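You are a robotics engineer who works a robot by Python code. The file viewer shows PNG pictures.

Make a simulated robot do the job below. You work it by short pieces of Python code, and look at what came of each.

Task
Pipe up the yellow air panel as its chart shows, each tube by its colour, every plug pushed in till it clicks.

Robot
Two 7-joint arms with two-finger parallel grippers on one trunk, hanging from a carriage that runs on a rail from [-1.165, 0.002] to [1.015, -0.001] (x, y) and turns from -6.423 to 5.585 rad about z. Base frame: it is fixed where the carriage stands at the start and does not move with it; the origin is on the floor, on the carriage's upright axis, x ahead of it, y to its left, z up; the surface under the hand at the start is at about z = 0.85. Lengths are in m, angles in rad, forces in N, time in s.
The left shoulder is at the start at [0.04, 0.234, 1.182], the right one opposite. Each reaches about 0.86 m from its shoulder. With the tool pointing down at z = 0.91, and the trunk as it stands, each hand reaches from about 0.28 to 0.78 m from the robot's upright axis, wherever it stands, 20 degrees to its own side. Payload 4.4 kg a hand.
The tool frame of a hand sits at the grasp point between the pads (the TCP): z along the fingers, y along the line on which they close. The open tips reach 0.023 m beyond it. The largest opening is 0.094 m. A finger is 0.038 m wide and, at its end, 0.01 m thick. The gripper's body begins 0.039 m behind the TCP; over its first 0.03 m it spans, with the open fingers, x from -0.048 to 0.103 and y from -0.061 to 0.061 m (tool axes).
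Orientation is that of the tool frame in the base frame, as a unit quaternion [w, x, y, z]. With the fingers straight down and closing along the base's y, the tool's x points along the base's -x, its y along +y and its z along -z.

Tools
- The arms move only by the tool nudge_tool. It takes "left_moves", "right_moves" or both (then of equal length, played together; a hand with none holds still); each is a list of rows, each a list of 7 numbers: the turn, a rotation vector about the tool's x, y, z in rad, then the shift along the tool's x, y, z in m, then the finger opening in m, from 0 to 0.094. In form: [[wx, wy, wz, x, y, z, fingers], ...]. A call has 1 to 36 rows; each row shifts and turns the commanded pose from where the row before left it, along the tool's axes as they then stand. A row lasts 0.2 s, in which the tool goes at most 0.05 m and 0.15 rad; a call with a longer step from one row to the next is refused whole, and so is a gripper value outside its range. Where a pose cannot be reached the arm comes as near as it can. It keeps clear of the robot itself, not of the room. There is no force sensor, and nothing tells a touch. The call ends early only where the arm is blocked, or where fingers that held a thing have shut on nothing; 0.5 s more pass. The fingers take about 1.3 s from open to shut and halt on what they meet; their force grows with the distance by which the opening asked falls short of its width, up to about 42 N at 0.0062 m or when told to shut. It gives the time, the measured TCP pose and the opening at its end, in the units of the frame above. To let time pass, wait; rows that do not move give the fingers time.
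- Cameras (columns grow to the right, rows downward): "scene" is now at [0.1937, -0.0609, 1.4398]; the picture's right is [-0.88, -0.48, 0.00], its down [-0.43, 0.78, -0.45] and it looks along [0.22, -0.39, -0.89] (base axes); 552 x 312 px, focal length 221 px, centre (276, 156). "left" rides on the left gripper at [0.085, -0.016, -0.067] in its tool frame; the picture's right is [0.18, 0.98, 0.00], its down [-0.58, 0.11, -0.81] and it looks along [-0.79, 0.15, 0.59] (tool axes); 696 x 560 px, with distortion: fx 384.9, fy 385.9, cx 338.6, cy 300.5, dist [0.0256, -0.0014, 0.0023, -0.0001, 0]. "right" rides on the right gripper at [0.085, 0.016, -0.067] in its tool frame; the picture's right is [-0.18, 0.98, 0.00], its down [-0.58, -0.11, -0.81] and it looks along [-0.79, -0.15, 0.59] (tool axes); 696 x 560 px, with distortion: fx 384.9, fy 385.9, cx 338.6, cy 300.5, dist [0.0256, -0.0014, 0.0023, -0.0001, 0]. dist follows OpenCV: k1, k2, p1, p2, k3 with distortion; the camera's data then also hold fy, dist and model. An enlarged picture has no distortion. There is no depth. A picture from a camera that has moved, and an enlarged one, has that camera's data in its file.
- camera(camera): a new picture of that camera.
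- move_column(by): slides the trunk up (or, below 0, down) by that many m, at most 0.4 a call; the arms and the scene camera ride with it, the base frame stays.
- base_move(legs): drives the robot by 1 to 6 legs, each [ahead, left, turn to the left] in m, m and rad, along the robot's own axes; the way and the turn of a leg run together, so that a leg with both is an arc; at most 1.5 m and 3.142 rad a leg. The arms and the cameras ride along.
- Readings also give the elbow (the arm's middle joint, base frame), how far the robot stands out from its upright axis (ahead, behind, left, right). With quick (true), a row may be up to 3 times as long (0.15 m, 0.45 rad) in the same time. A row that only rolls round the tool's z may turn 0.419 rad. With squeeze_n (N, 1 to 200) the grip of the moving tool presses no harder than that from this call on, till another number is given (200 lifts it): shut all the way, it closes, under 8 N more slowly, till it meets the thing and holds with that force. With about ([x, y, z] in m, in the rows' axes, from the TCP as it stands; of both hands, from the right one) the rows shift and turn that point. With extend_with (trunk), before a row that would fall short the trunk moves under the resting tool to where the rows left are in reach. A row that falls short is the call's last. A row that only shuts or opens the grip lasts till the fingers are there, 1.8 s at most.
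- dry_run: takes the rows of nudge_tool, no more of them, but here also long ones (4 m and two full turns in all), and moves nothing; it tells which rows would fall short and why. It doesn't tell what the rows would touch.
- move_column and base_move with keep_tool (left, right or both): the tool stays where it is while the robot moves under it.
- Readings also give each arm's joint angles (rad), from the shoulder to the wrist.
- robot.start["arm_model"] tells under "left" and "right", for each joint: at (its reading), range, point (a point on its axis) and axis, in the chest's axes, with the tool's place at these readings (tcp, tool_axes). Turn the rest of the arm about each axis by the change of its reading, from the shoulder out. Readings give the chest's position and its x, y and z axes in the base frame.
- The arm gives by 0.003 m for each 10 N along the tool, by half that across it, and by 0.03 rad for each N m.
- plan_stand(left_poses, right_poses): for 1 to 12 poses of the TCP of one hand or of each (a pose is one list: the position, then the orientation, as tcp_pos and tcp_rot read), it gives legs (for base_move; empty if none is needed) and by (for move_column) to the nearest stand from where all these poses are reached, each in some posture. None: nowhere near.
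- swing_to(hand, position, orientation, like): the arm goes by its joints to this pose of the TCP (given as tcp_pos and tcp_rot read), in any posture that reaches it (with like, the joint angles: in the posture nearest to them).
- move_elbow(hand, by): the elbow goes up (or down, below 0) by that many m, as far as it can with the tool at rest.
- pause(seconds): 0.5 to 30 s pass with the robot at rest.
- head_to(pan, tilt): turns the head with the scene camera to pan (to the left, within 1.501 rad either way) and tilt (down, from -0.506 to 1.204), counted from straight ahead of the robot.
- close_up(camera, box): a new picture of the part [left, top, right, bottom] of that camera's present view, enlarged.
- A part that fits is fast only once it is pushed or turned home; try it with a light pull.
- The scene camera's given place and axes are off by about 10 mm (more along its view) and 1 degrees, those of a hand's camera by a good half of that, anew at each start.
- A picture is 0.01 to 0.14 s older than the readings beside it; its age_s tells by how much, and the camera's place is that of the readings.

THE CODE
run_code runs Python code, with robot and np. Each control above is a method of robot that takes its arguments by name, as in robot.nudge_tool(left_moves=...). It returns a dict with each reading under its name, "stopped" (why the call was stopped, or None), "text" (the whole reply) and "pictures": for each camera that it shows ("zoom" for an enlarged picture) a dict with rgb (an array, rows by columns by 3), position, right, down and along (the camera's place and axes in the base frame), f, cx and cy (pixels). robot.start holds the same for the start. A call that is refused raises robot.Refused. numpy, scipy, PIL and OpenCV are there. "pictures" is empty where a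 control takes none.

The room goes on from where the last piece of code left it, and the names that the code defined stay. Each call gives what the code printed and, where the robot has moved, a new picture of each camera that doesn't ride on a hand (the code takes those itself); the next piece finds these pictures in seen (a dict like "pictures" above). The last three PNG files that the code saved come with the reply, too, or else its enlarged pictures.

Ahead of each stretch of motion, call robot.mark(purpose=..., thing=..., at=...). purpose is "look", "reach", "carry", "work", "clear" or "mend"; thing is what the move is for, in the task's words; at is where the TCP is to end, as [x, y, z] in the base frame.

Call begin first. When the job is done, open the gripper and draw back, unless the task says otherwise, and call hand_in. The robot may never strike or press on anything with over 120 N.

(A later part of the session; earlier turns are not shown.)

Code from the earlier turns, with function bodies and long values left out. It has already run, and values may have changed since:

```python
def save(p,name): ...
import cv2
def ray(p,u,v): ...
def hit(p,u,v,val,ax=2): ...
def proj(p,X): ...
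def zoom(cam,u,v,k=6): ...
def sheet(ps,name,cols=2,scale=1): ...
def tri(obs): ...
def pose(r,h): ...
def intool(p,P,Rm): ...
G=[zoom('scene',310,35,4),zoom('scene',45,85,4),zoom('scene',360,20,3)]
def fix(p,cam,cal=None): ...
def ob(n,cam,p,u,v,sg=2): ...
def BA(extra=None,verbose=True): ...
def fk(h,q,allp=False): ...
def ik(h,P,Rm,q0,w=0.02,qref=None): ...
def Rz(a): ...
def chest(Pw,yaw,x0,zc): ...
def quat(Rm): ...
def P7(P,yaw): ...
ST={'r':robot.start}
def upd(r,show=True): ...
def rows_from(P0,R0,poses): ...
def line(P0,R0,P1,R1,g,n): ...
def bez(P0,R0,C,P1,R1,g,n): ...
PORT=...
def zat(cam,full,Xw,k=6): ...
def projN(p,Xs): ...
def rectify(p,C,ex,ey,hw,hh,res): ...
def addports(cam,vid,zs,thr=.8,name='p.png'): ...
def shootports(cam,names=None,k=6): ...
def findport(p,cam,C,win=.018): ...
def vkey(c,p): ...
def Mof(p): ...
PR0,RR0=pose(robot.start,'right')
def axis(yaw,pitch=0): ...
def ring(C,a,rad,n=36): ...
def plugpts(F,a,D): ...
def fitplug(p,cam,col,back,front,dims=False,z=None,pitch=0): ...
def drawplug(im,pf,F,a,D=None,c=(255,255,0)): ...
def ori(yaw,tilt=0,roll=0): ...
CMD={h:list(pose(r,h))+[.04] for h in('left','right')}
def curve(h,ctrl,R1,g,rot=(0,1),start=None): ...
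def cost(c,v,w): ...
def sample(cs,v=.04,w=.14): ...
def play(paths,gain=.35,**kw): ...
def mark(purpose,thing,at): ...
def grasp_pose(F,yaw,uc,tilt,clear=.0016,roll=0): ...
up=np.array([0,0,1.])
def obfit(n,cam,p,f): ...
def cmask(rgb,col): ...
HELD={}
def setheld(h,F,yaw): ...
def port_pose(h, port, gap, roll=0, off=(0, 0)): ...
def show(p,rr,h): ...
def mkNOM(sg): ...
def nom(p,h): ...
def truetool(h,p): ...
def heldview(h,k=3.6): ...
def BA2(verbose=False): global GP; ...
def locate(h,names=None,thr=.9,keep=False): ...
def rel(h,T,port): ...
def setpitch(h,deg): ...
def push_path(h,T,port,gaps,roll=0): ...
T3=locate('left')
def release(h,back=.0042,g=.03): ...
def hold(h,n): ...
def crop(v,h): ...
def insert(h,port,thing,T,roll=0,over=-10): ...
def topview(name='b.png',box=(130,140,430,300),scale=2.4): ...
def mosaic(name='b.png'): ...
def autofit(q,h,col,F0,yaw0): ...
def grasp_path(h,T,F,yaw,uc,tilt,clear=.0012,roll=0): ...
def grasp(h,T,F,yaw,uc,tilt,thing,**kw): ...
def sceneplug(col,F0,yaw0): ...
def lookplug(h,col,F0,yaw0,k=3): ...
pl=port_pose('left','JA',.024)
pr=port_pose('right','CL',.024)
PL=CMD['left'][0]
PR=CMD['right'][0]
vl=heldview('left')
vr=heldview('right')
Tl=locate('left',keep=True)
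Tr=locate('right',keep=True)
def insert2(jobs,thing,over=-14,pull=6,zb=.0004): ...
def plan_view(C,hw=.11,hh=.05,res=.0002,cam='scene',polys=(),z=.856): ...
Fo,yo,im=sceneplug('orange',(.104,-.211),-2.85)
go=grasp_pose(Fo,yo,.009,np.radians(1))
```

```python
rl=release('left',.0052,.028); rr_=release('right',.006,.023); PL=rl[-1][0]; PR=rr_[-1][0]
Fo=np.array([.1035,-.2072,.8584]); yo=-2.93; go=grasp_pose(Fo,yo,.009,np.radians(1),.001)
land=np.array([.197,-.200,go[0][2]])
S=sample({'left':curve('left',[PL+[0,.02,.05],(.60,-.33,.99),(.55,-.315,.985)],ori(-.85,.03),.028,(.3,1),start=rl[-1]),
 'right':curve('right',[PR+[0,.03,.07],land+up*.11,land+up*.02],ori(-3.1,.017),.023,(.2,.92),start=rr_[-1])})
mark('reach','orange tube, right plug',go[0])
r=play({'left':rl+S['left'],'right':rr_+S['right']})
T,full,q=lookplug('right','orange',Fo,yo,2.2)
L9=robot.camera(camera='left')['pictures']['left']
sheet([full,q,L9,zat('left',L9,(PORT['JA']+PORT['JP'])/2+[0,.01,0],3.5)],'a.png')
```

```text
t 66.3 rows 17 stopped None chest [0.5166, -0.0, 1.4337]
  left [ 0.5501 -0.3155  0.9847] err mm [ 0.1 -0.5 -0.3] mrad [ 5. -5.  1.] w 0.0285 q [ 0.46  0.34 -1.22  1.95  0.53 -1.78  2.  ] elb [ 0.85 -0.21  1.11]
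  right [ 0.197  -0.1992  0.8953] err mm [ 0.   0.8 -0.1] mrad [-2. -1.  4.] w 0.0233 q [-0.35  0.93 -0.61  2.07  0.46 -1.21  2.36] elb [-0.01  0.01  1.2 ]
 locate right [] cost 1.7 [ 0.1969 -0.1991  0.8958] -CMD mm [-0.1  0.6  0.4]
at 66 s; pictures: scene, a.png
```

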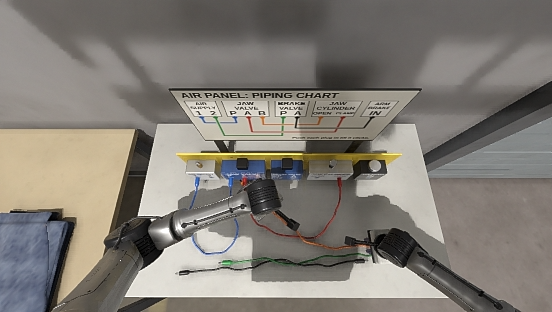

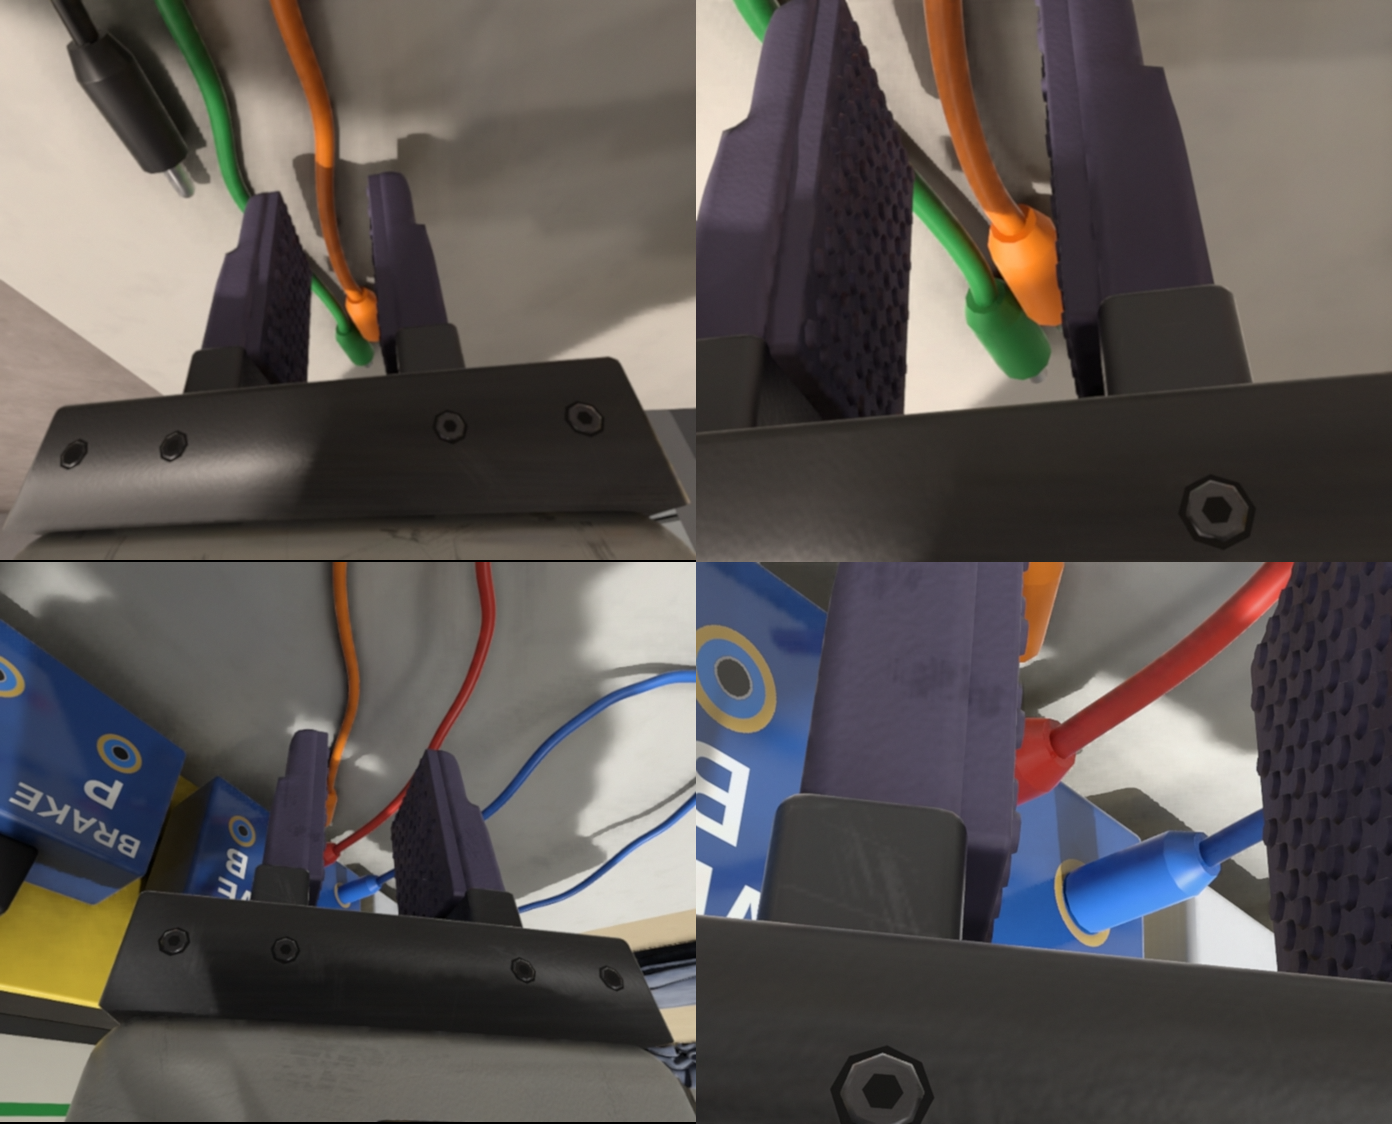

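```python
qf=dict(full); qf.update({k:q[k] for k in('position','right','down','along')}); pf=fix(qf,'right')
for n,uv,z in [('or',(318,100),.8545),('or',(325,170),.8545),('or',(330,230),.855),('or',(341,270),.857),('or back',(357,296),.8584),('gr',(222,135),.854),('gr',(240,192),.854),('gr',(318,290),.857),('bk2 back',(88,40),.8584)]: print(n,hit(pf,*uv,z))
print(hit(fix(q,'right'),1014-696,224,.8584),'expected back',Fo-axis(yo)*.032,go[0])
sheet([drawplug(q['rgb'].copy(),fix(q,'right'),Fo,axis(yo)),zoom('scene',232,180,8),zoom('scene',338,180,8)],'a.png')
```

```text
or [ 0.2288 -0.1995  0.8545]
or [ 0.2064 -0.1975  0.8545]
or [ 0.1803 -0.1948  0.855 ]
or [ 0.1587 -0.1959  0.857 ]
or back [ 0.1409 -0.2007  0.8584]
gr [ 0.2226 -0.1694  0.854 ]
gr [ 0.2018 -0.1672  0.854 ]
gr [ 0.1464 -0.1837  0.857 ]
bk2 back [ 0.2519 -0.1501  0.8584]
[ 0.1413 -0.2009  0.8584] expected back [ 0.1348 -0.2005  0.8584] [ 0.1313 -0.2012  0.8754]
at 66 s; pictures: a.png
```

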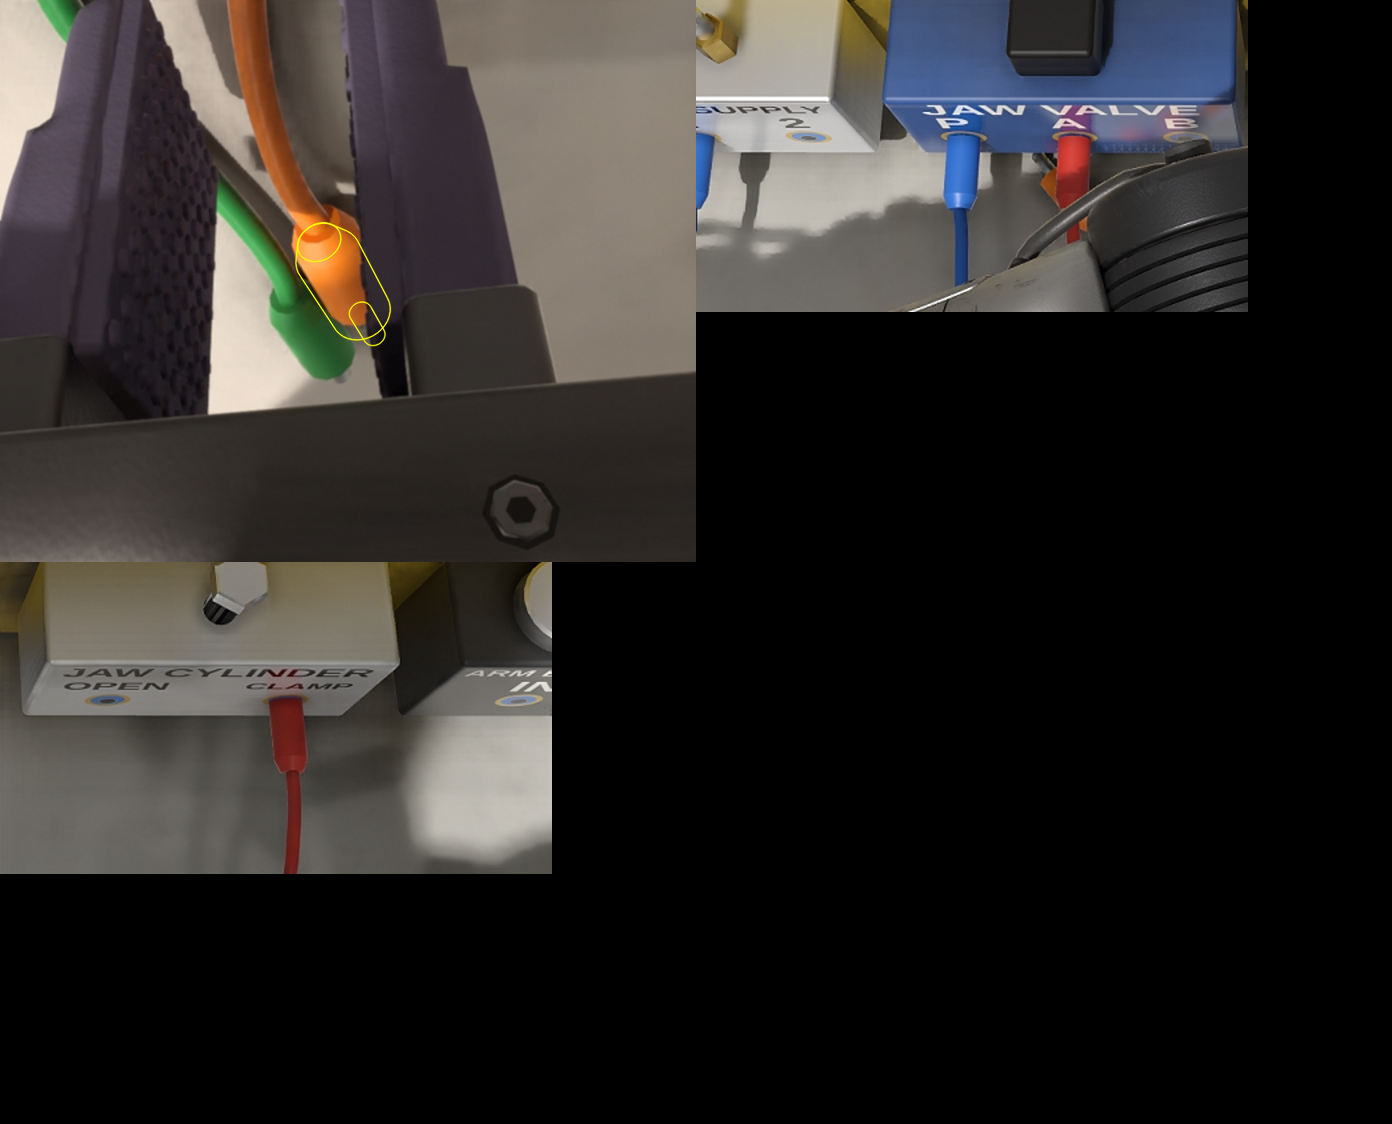

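```python
Fo=np.array([.108,-.207,.8584]); yo=-2.95; go=grasp_pose(Fo,yo,.009,np.radians(1),.001)
dP=CMD['right'][0]-T[0]; P0,R0,_=CMD['right']; zl=go[0][2]
way=[((.197,-.2,zl+.008),-3.1),((.197,-.2,zl+.001),-3.1),((.193,-.2,zl),-3.1),((.178,-.1985,zl),-3.08),((.161,-.1985,zl),-3.02),((.147,-.1998,zl),-2.97),(go[0]+[.003,.0005,0],-2.95),(go[0],-2.95)]
mark('reach','orange tube, right plug',go[0])
r=play({'right':[(np.array(P)+dP,ori(y,.0175),.023) for P,y in way]})
T,full,q=lookplug('right','orange',Fo,yo,3); f=autofit(q,'right','orange',Fo,yo); sheet([full,f[2]],'a.png')
```

```text
t 68.2 rows 8 stopped None chest [0.5166, -0.0, 1.4337]
  right [ 0.134  -0.2009  0.8752] err mm [-1.9  1.  -0. ] mrad [-2. -2. -1.] w 0.0233 q [-0.36  1.04 -0.6   1.93  0.56 -1.02  2.14] elb [-0.03  0.    1.23]
 locate right [] cost 1.0 [ 0.1341 -0.2012  0.8753] -CMD mm [-1.1  0.3  0.1]
orange front [ 0.11   -0.2047  0.8584] yaw -2.97 [] n 592 med 0.174
at 68 s; pictures: scene, a.png
```

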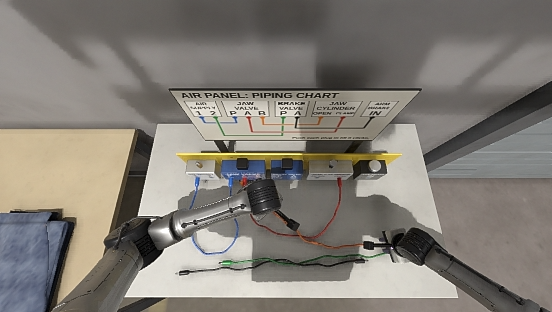

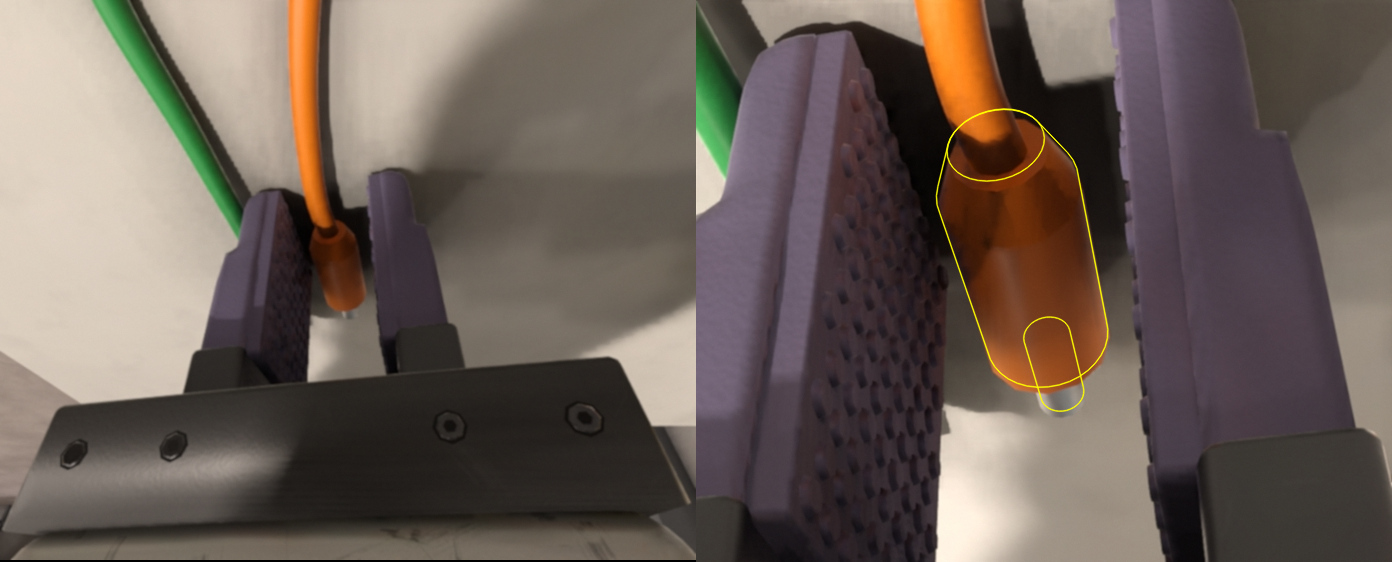

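```python
P0,R0,_=CMD['right']; P1=P0-axis(yo)*.002
r=play({'right':[(P1,R0,.023),(P1,R0,0.)]})
setheld('right',np.array([.1087,-.205,.8584])+[.0005,0,0],yo); v=heldview('right')
if .012<r['right_grip_width']<.016:
    end=np.array([.025,-.235,.90]); mark('carry','orange tube, out from under the jaw valve',end)
    r=play(sample({'right':curve('right',[CMD['right'][0]+[-.008,-.006,.028],end],R0,0.)},v=.03))
v2=heldview('right'); L10=robot.camera(camera='left')['pictures']['left']; sheet([v[2],v2[2],L10],'a.png'); mosaic()
```

```text
t 69.1 rows 2 stopped None chest [0.5166, -0.0, 1.4337]
  right [ 0.1359 -0.2006  0.8755] err mm [-1.3  0.6  0.3] mrad [-2.  1. -1.] w 0.0133 q [-0.36  1.04 -0.6   1.94  0.56 -1.02  2.15] elb [-0.03  0.    1.23]
right held (array([-0.0275,  0.    ,  0.0174]), array([-0.9998,  0.    ,  0.0175]))
t 70.8 rows 6 stopped None chest [0.5174, -0.0019, 1.4329]
  right [ 0.0252 -0.2357  0.9009] err mm [ 0.2 -0.7  0.9] mrad [-2.  1. -1.] w 0.0133 q [-0.34  1.25 -0.56  1.79  0.88 -0.83  1.93] elb [-0.07 -0.03  1.3 ]
at 71 s; pictures: scene, a.png, b.png
```

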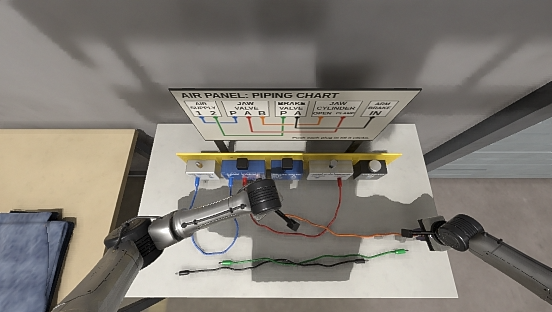

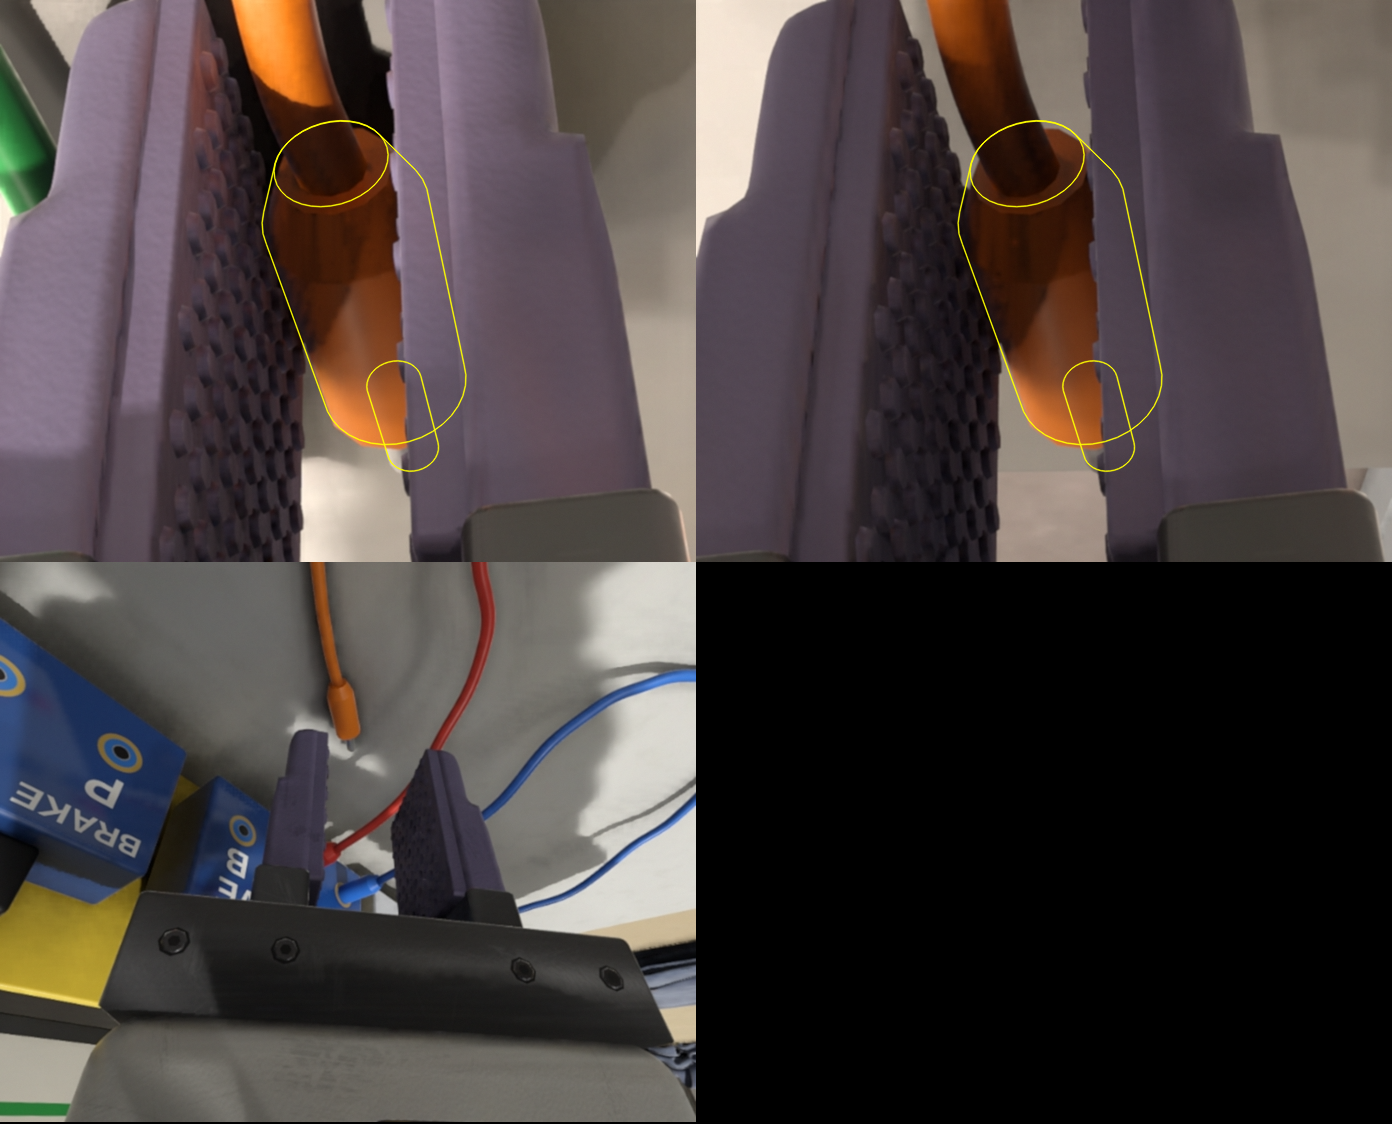

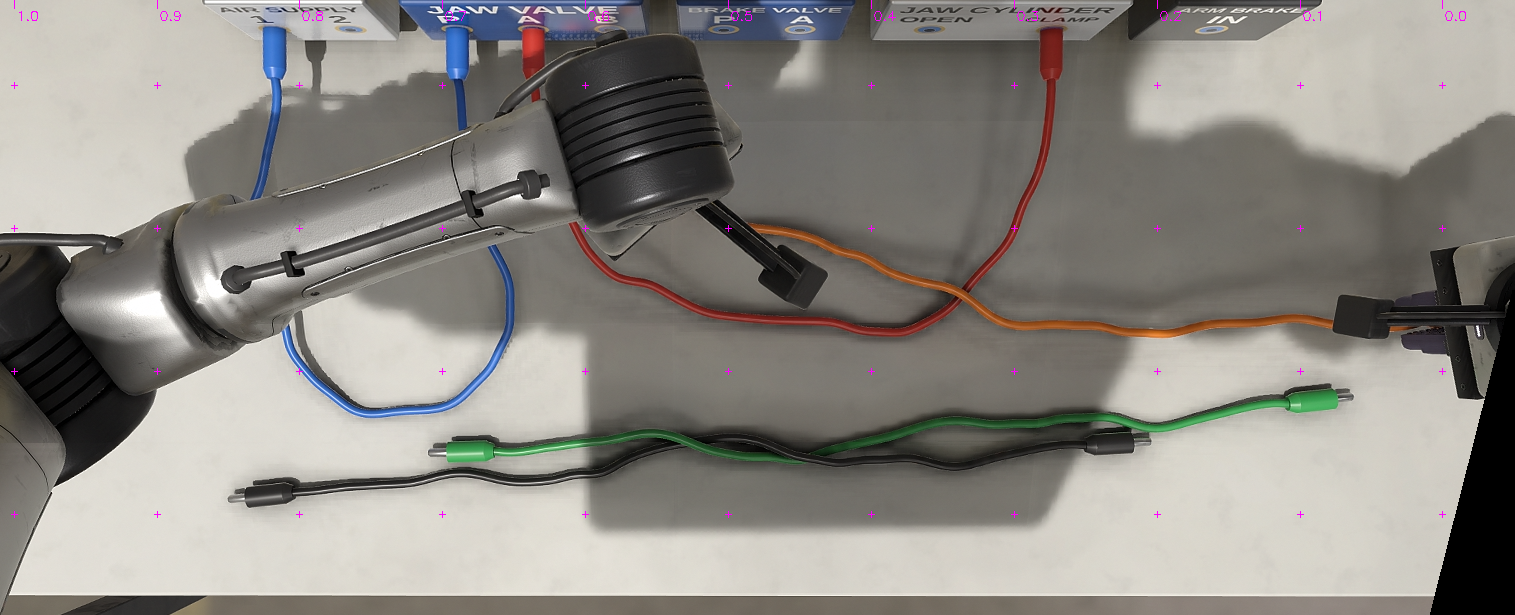

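```python
HELD['right'][0][:]+=[-.0006,.0002,-.0002]
pf=fix(L10,'left'); B=hit(pf,340,122,.8584); Fr=hit(pf,349,176,.8584); y0=np.arctan2(*(Fr-B)[1::-1])
T,full,q=lookplug('left','orange',Fr,y0,4); F,yaw,im0=autofit(q,'left','orange',Fr,y0)
g1=grasp_pose(F,yaw,.008,np.radians(2)); mark('reach','orange tube, left plug',g1[0])
r=play(sample({'left':curve('left',[g1[0]+up*.07,g1[0]+up*.014],g1[1],.028,(0,.8))},v=.035),gain=.2)
T,full,q=lookplug('left','orange',F,yaw,3); f=autofit(q,'left','orange',F,yaw); sheet([im0,f[2]],'a.png')
```

```text
locate left ['JB', 'BP'] cost 7.5 [ 0.5495 -0.3162  0.9859] -CMD mm [-0.5 -1.   1. ]
orange front [ 0.5929 -0.3547  0.8584] yaw -0.463 [] n 547 med 0.085
t 72.5 rows 6 stopped None chest [0.5174, -0.002, 1.4325]
  left [ 0.5664 -0.3413  0.8893] err mm [-1.7  1.  -1. ] mrad [-2. -2.  1.] w 0.0285 q [ 0.36  0.31 -1.15  1.66  0.43 -1.55  2.2 ] elb [ 0.84 -0.18  1.1 ]
 locate left [] cost 2.1 [ 0.5662 -0.3413  0.8899] -CMD mm [-1.5  0.8 -0.2]
orange front [ 0.5925 -0.3546  0.8584] yaw -0.464 [] n 442 med 0.118
at 72 s; pictures: scene, a.png
```

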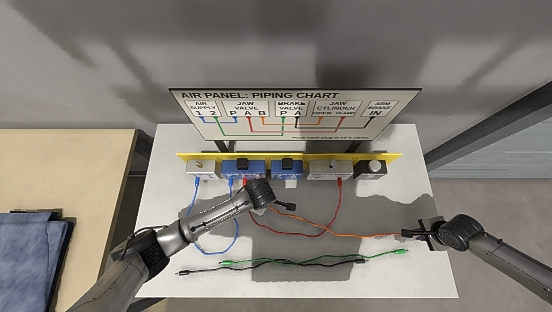

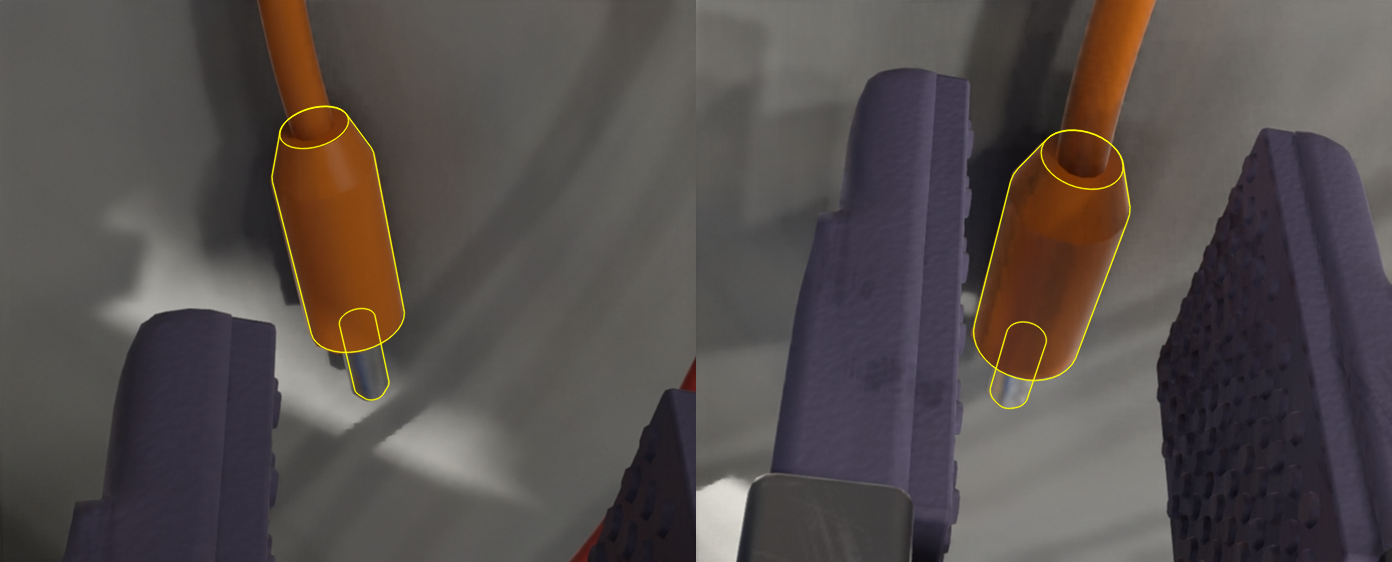

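```python
v=grasp('left',T,f[0],f[1],.008,2,'orange tube, left plug',clear=.001)
assert .012<ST['r']['left_grip_width']<.016
pl=port_pose('left','JB',.024); pr=port_pose('right','OP',.024); PL=CMD['left'][0]; PR=CMD['right'][0]
mark('carry','orange tube to jaw valve B and jaw cylinder OPEN',pl[0])
r=play(sample({'left':curve('left',[PL+[-.005,.005,.05],(.575,-.335,.93),pl[0]],pl[1],0.,(.1,.85)),
 'right':curve('right',[(.12,-.24,.965),(.37,-.27,.97),pr[0]],pr[1],0.,(0.05,.9))}),gain=.2)
vl=heldview('left'); vr=heldview('right'); sheet([vl[0],vr[0],vl[2],vr[2]],'a.png'); mosaic()
Tl=locate('left',keep=True); rel('left',Tl,'JB'); Tr=locate('right',keep=True); rel('right',Tr,'OP');
```

```text
t 74.1 rows 3 stopped None chest [0.5174, -0.002, 1.4325]
  left [ 0.5679 -0.3431  0.8762] err mm [-0.5 -0.6  0.4] mrad [-4. -2.  3.] w 0.0136 q [ 0.35  0.3  -1.15  1.61  0.42 -1.51  2.19] elb [ 0.84 -0.18  1.09]
 locate left [] cost 2.4 [ 0.5674 -0.3427  0.8762] -CMD mm [-0.9 -0.   0.2]
  wanted [ 0.5677 -0.3421  0.8757] got-wanted mm [-0.3 -0.6  0.5]
  held (array([-0.0271, -0.    ,  0.0186]), array([-0.9994,  0.    ,  0.0349]))
t 77.3 rows 14 stopped None chest [0.5174, -0.0021, 1.4329]
  left [ 0.5783 -0.3743  0.9269] err mm [-0.5 -0.7 -1.5] mrad [ 1. -3.  3.] w 0.0136 q [ 0.64  0.41 -1.4   1.71  0.67 -1.45  1.26] elb [ 0.88 -0.25  1.15]
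  right [ 0.3709 -0.3733  0.9253] err mm [ 1.6 -0.4 -2.2] mrad [-1.  4. -6.] w 0.0133 q [ 0.38  0.56 -1.04  1.81  0.59 -1.51  1.01] elb [ 0.11 -0.18  1.13]
 locate left ['S2', 'BP', 'BA'] cost 10.0 [ 0.5774 -0.3746  0.9283] -CMD mm [-1.4 -0.9  0.2]
  left JB tip-port mm [-1.4  9.  -0.1] gap 23.0 axis [ 0.001 -1.     0.   ]
 locate right ['BA'] cost 2.9 [ 0.3706 -0.3738  0.9263] -CMD mm [ 1.  -0.8 -0.8]
  right OP tip-port mm [ 1.   9.1 -1.2] gap 23.1 axis [-0.007 -1.    -0.   ]
at 77 s; pictures: scene, a.png, b.png
```

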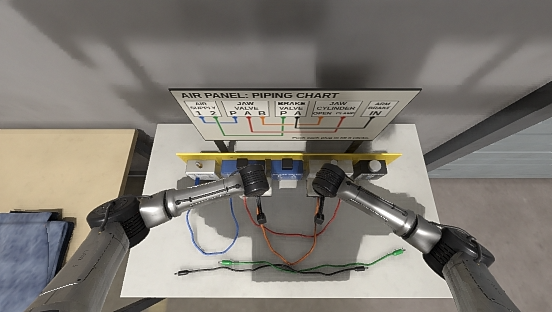

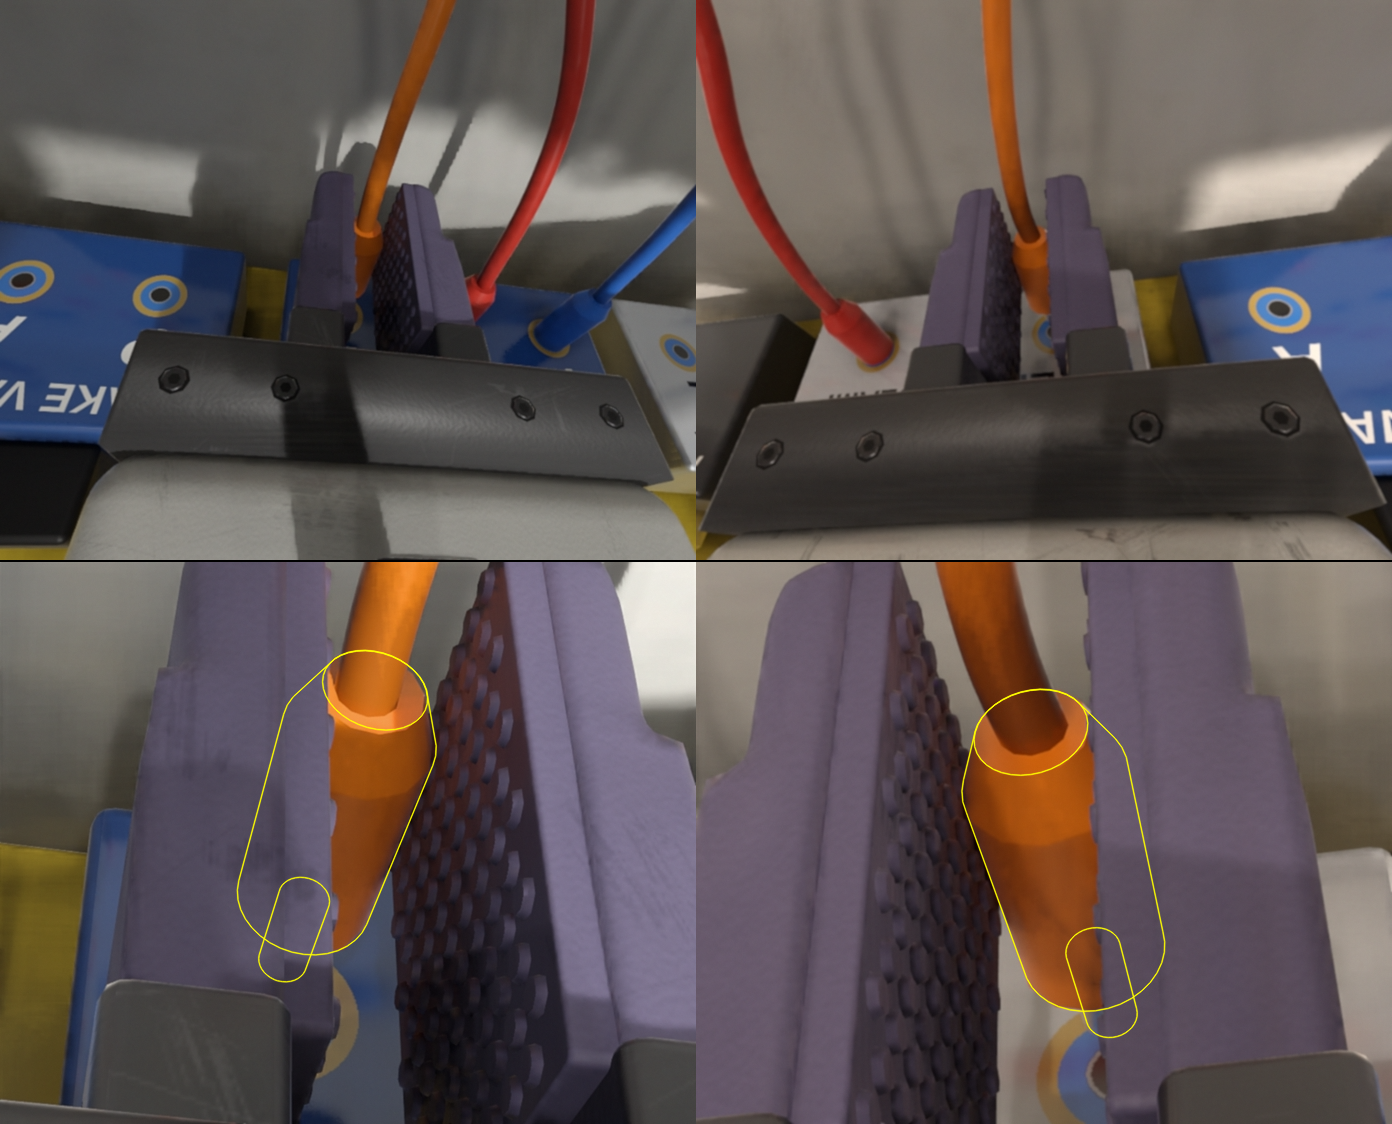

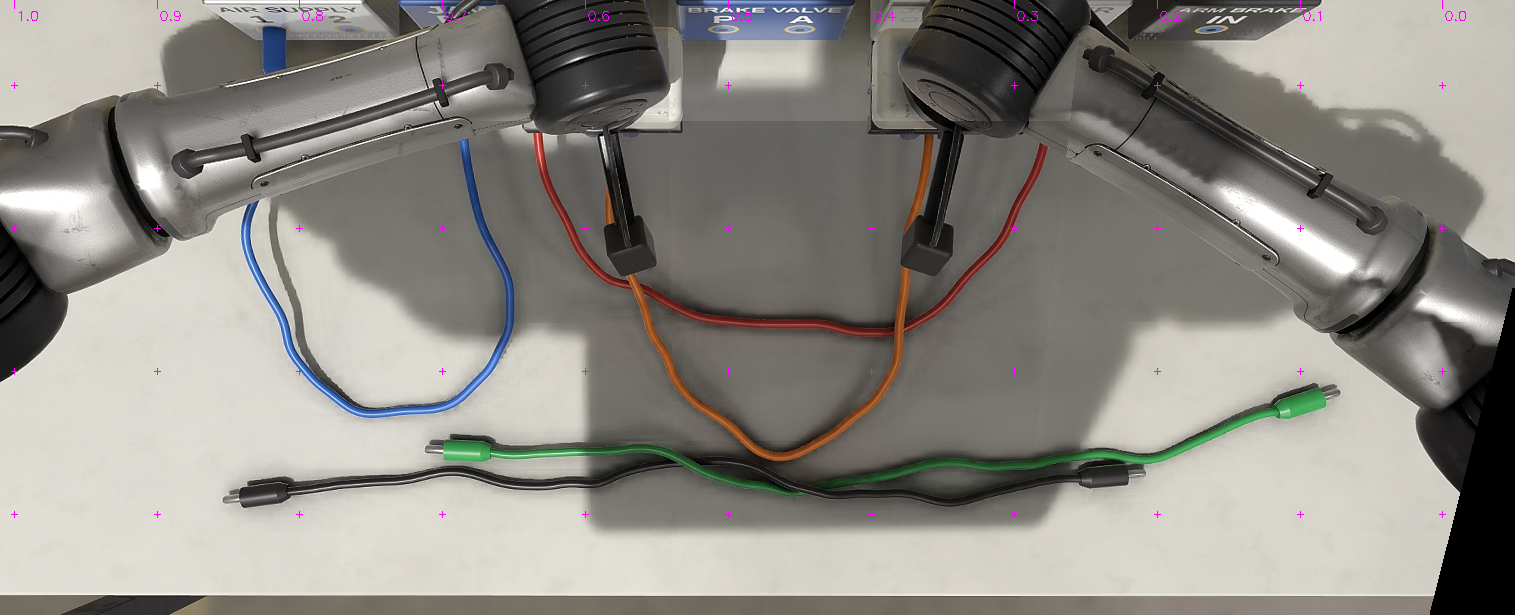

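```python
setpitch('left',2.5)
PP=insert2({'left':('JB',Tl,0),'right':('OP',Tr,0)},'orange plugs into jaw valve B and jaw cylinder OPEN',over=-13.5,zb=.0003)
```

```text
t 78.4 rows 4 stopped None chest [0.5194, 0.0003, 1.4309]
  left [ 0.58   -0.3872  0.9285] err mm [-0.2  1.9  0.2] mrad [7. 3. 0.] w 0.0136 q [ 0.65  0.41 -1.38  1.68  0.68 -1.44  1.24] elb [ 0.87 -0.26  1.15]
  right [ 0.3692 -0.3863  0.9268] err mm [ 0.9  2.3 -1.8] mrad [ 4. -3.  6.] w 0.0133 q [ 0.4   0.56 -1.03  1.78  0.62 -1.5   0.97] elb [ 0.11 -0.19  1.13]
 locate left ['BP'] cost 2.8 [ 0.5791 -0.3866  0.9287] -CMD mm [-1.1  2.4  0.3]
  left JB tip-port mm [ 0.1 -3.1  0.2] gap 10.9 axis [-0.001 -1.    -0.006]
 locate right ['BA'] cost 3.0 [ 0.3697 -0.3863  0.9279] -CMD mm [ 1.4  2.3 -0.7]
  right OP tip-port mm [ 0.9 -3.3  0.2] gap 10.7 axis [ 0.011 -1.    -0.004]
NOT ENTERED
at 78 s; pictures: scene, a.png
```

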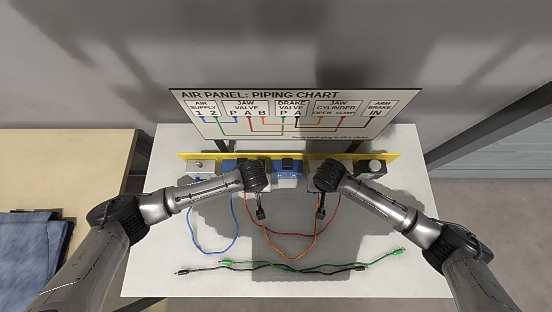

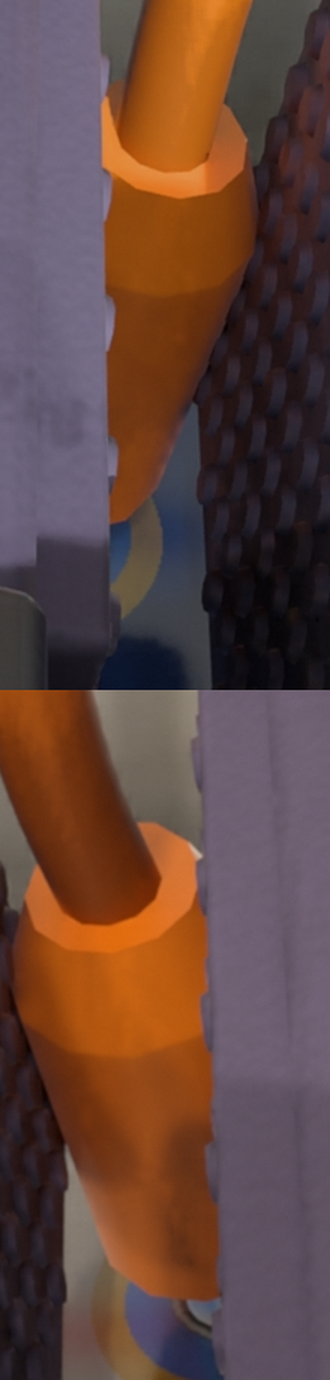

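```python
def finish(PP,ports,thing):
    h0=list(PP)[0]; ims={h:[] for h in PP}
    def look():
        ts=[]
        for h,port in ports.items(): ts.append(rel(h,locate(h),port)); ims[h].append(crop(heldview(h),h))
        sheet(sum(ims.values(),[]),'a.png',4,1.6); return ts
    play({h:[(P-[0,.001,0],Rm,g) for P,Rm,g in p[4:8]] for h,p in PP.items()},gain=0)
    if max(t[1] for t in look())>-.0122: print('NOT HOME?'); return
    mark('work','light pull: '+thing,PP[h0][9][0])
    play({h:p[8:] for h,p in PP.items()},gain=0); look()
finish(PP,{'left':'JB','right':'OP'},'orange plugs in jaw valve B and jaw cylinder OPEN')
```

```text
t 79.6 rows 4 stopped None chest [0.5176, 0.0034, 1.4336]
  left [ 0.5804 -0.3967  0.928 ] err mm [ 0.2 14.4 -0.3] mrad [21.  3.  0.] w 0.0136 q [ 0.67  0.39 -1.37  1.63  0.71 -1.43  1.2 ] elb [ 0.87 -0.26  1.15]
  right [ 0.3702 -0.3965  0.9273] err mm [ 1.9 14.1 -1.3] mrad [16.  1.  3.] w 0.0133 q [ 0.44  0.55 -1.04  1.73  0.65 -1.5   0.95] elb [ 0.11 -0.2   1.14]
 locate left ['BP'] cost 4.7 [ 0.5792 -0.3971  0.9289] -CMD mm [-1.  14.   0.6]
  left JB tip-port mm [  0.3 -13.2  -0.1] gap 0.8 axis [ 0.001 -1.    -0.021]
 locate right ['BA'] cost 2.3 [ 0.3697 -0.3972  0.9277] -CMD mm [ 1.4 13.4 -0.9]
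  right OP tip-port mm [  0.8 -14.   -0.5] gap -0.0 axis [ 0.008 -1.    -0.016]
t 80.5 rows 2 stopped None chest [0.5182, -0.0019, 1.4321]
  left [ 0.5802 -0.3968  0.9275] err mm [-0.  -6.2 -0.8] mrad [-0.  4.  0.] w 0.0136 q [ 0.65  0.4  -1.37  1.66  0.68 -1.43  1.22] elb [ 0.88 -0.26  1.15]
  right [ 0.3692 -0.3956  0.9266] err mm [ 0.9 -5.5 -2. ] mrad [-5. -3.  3.] w 0.0133 q [ 0.42  0.56 -1.04  1.76  0.62 -1.49  0.97] elb [ 0.11 -0.19  1.14]
 locate left ['BP'] cost 5.4 [ 0.5792 -0.3967  0.9283] -CMD mm [-1.  -6.1  0. ]
  left JB tip-port mm [  0.3 -13.3   0.2] gap 0.7 axis [ 0.001 -1.     0.   ]
 locate right ['BA'] cost 4.0 [ 0.3691 -0.3961  0.9279] -CMD mm [ 0.8 -6.  -0.8]
  right OP tip-port mm [  0.2 -13.2   0.5] gap 0.8 axis [ 0.008 -1.     0.003]
at 80 s; pictures: scene, a.png
```

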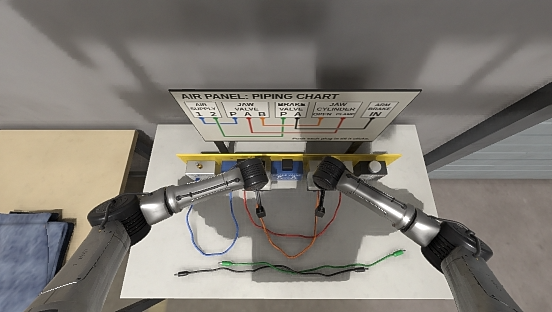

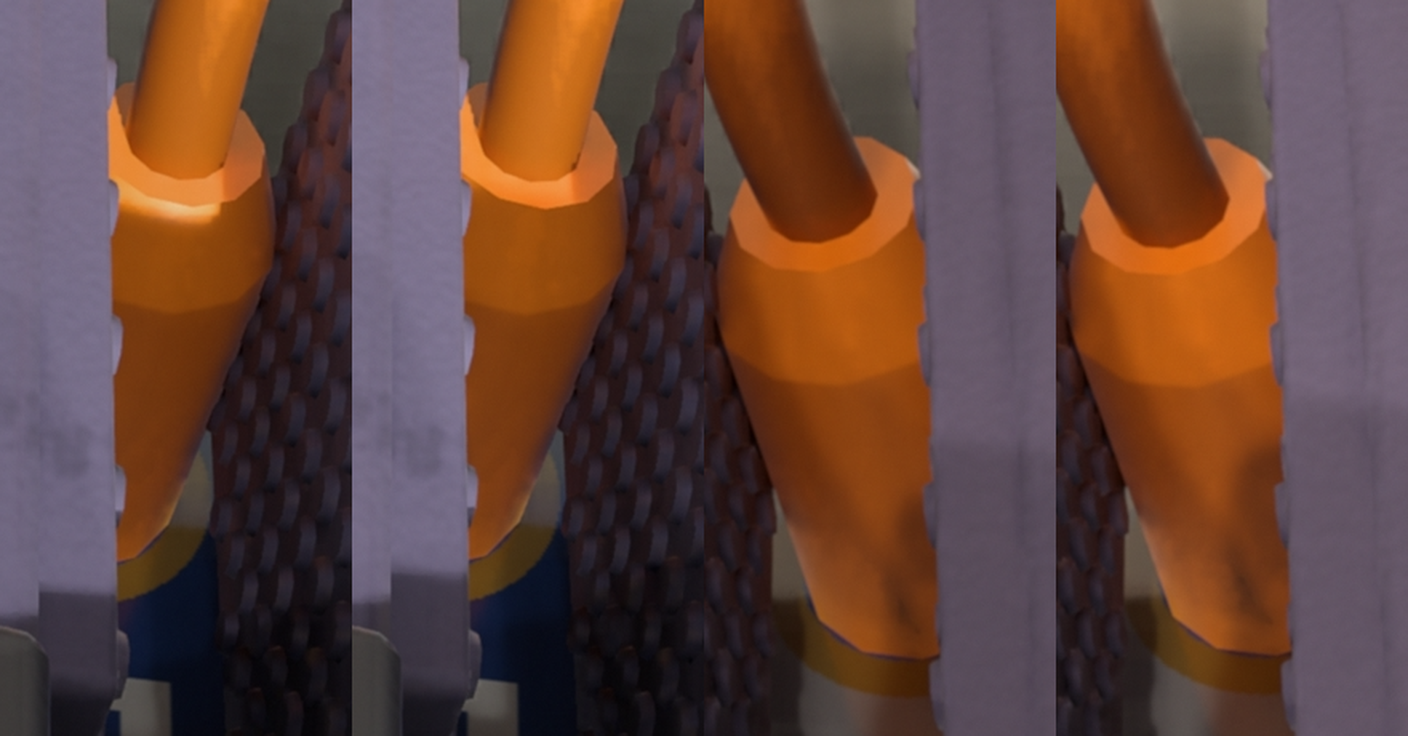

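```python
zs=fix(zoom('scene',200,175,6),'scene'); off=projN(zs,PORT['S2'])-np.array([692,338])/2
o,d=ray(zs,*(np.array([508,215])/2+off)); o=T3[1].T@(o-T3[0]); d=T3[1].T@d; o[1]*=-1; d[1]*=-1
sR=intool(fix(G[0],'scene'),PR0,RR0); o2,d2=ray(sR,170+266/6,75/6)
A=sum(np.eye(3)-np.outer(k,k) for k in(d,d2)); b=sum((np.eye(3)-np.outer(k,k))@p for p,k in((o,d),(o2,d2))); c=np.linalg.solve(A,b); print('box corner',c,np.linalg.norm(np.cross(c-o,d)))
for z in(-.04,-.045,-.05,-.055,-.06): print(z,o+d*(z-o[2])/d[2],o2+d2*(z-o2[2])/d2[2])
THB=85
Fk,yk,im=sceneplug('black',(.221,-.128),-3.08); gk=grasp_pose(Fk,yk,.010,np.radians(4.5))
sheet([plan_view((.22,-.14),z=.858,polys=[(gk[0],yk,.024,(255,255,0)),((.152,-.128),-3.14,.024,(0,255,255))]),im],'a.png',1,1.2)
```

```text
box corner [-0.0487  0.0137 -0.0449] 0.0002694511769396084
-0.04 [-0.0503  0.0119 -0.04  ] [-0.052   0.0055 -0.04  ]
-0.045 [-0.0489  0.0138 -0.045 ] [-0.0483  0.0138 -0.045 ]
-0.05 [-0.0475  0.0156 -0.05  ] [-0.0447  0.022  -0.05  ]
-0.055 [-0.0461  0.0175 -0.055 ] [-0.041   0.0302 -0.055 ]
-0.06 [-0.0447  0.0193 -0.06  ] [-0.0373  0.0385 -0.06  ]
black front [ 0.2226 -0.1326  0.8584] yaw 3.243 [] n 104 med 0.136
  shift [ 0.0002 -0.0002  0.    ] 3
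at 80 s; pictures: a.png
```

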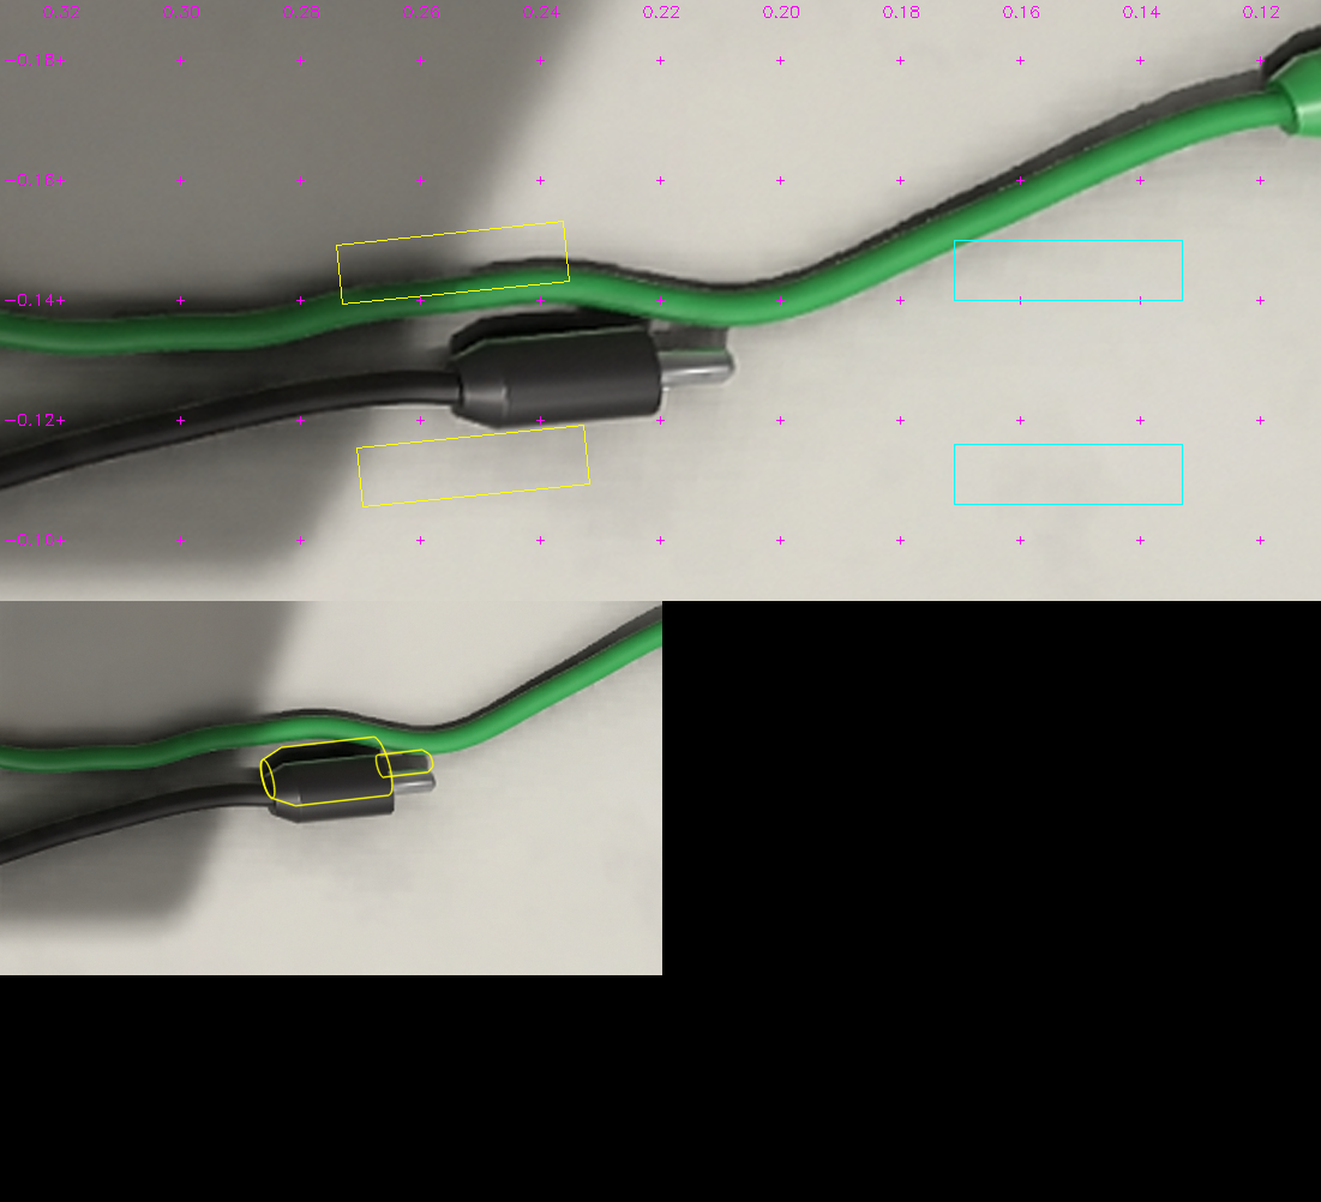

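```python
rl=release('left',.0058,.028); rr_=release('right',.0058,.024); PL=rl[-1][0]; PR=rr_[-1][0]
Fk=np.array([.2215,-.128,.8584]); yk=-3.07; gk=grasp_pose(Fk,yk,.010,np.radians(5),.0012)
land=np.array([.155,-.124,gk[0][2]])
S=sample({'left':curve('left',[PL+[0,.03,.06],(.62,-.28,1.0),(.665,-.175,.975)],ori(-.2,.03),.028,(.2,1),start=rl[-1]),
 'right':curve('right',[PR+[0,.04,.08],land+up*.12,land+up*.02],ori(-3.1,np.radians(5)),.024,(.2,.92),start=rr_[-1])})
mark('reach','black tube, right plug',gk[0])
r=play({'left':rl+S['left'],'right':rr_+S['right']})
T=locate('right'); R11=robot.camera(camera='right')['pictures']['right']; L11=robot.camera(camera='left')['pictures']['left']
T,full,q=lookplug('right','black',Fk,yk,2.2)
sheet([R11,L11,drawplug(q['rgb'].copy(),fix(q,'right'),Fk,axis(yk))],'a.png')
```

```text
t 84.7 rows 17 stopped None chest [0.5189, -0.0004, 1.4326]
  left [ 0.6652 -0.1755  0.9743] err mm [ 0.2 -0.5 -0.7] mrad [-1. -0. -4.] w 0.0287 q [ 0.05  0.68 -1.14  2.32  0.3  -1.72  2.62] elb [ 0.97 -0.06  1.13]
  right [ 0.1547 -0.1243  0.8975] err mm [-0.3 -0.3  0.6] mrad [-0. -1.  0.] w 0.024 q [-0.56  1.08 -0.62  2.12  0.31 -1.08  2.52] elb [-0.04  0.03  1.25]
 locate right [] cost 0.5 [ 0.1545 -0.1242  0.8975] -CMD mm [-0.4 -0.1  0.4]
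 locate right [] cost 0.5 [ 0.1545 -0.1242  0.8975] -CMD mm [-0.4 -0.1  0.4]
at 85 s; pictures: scene, a.png
```

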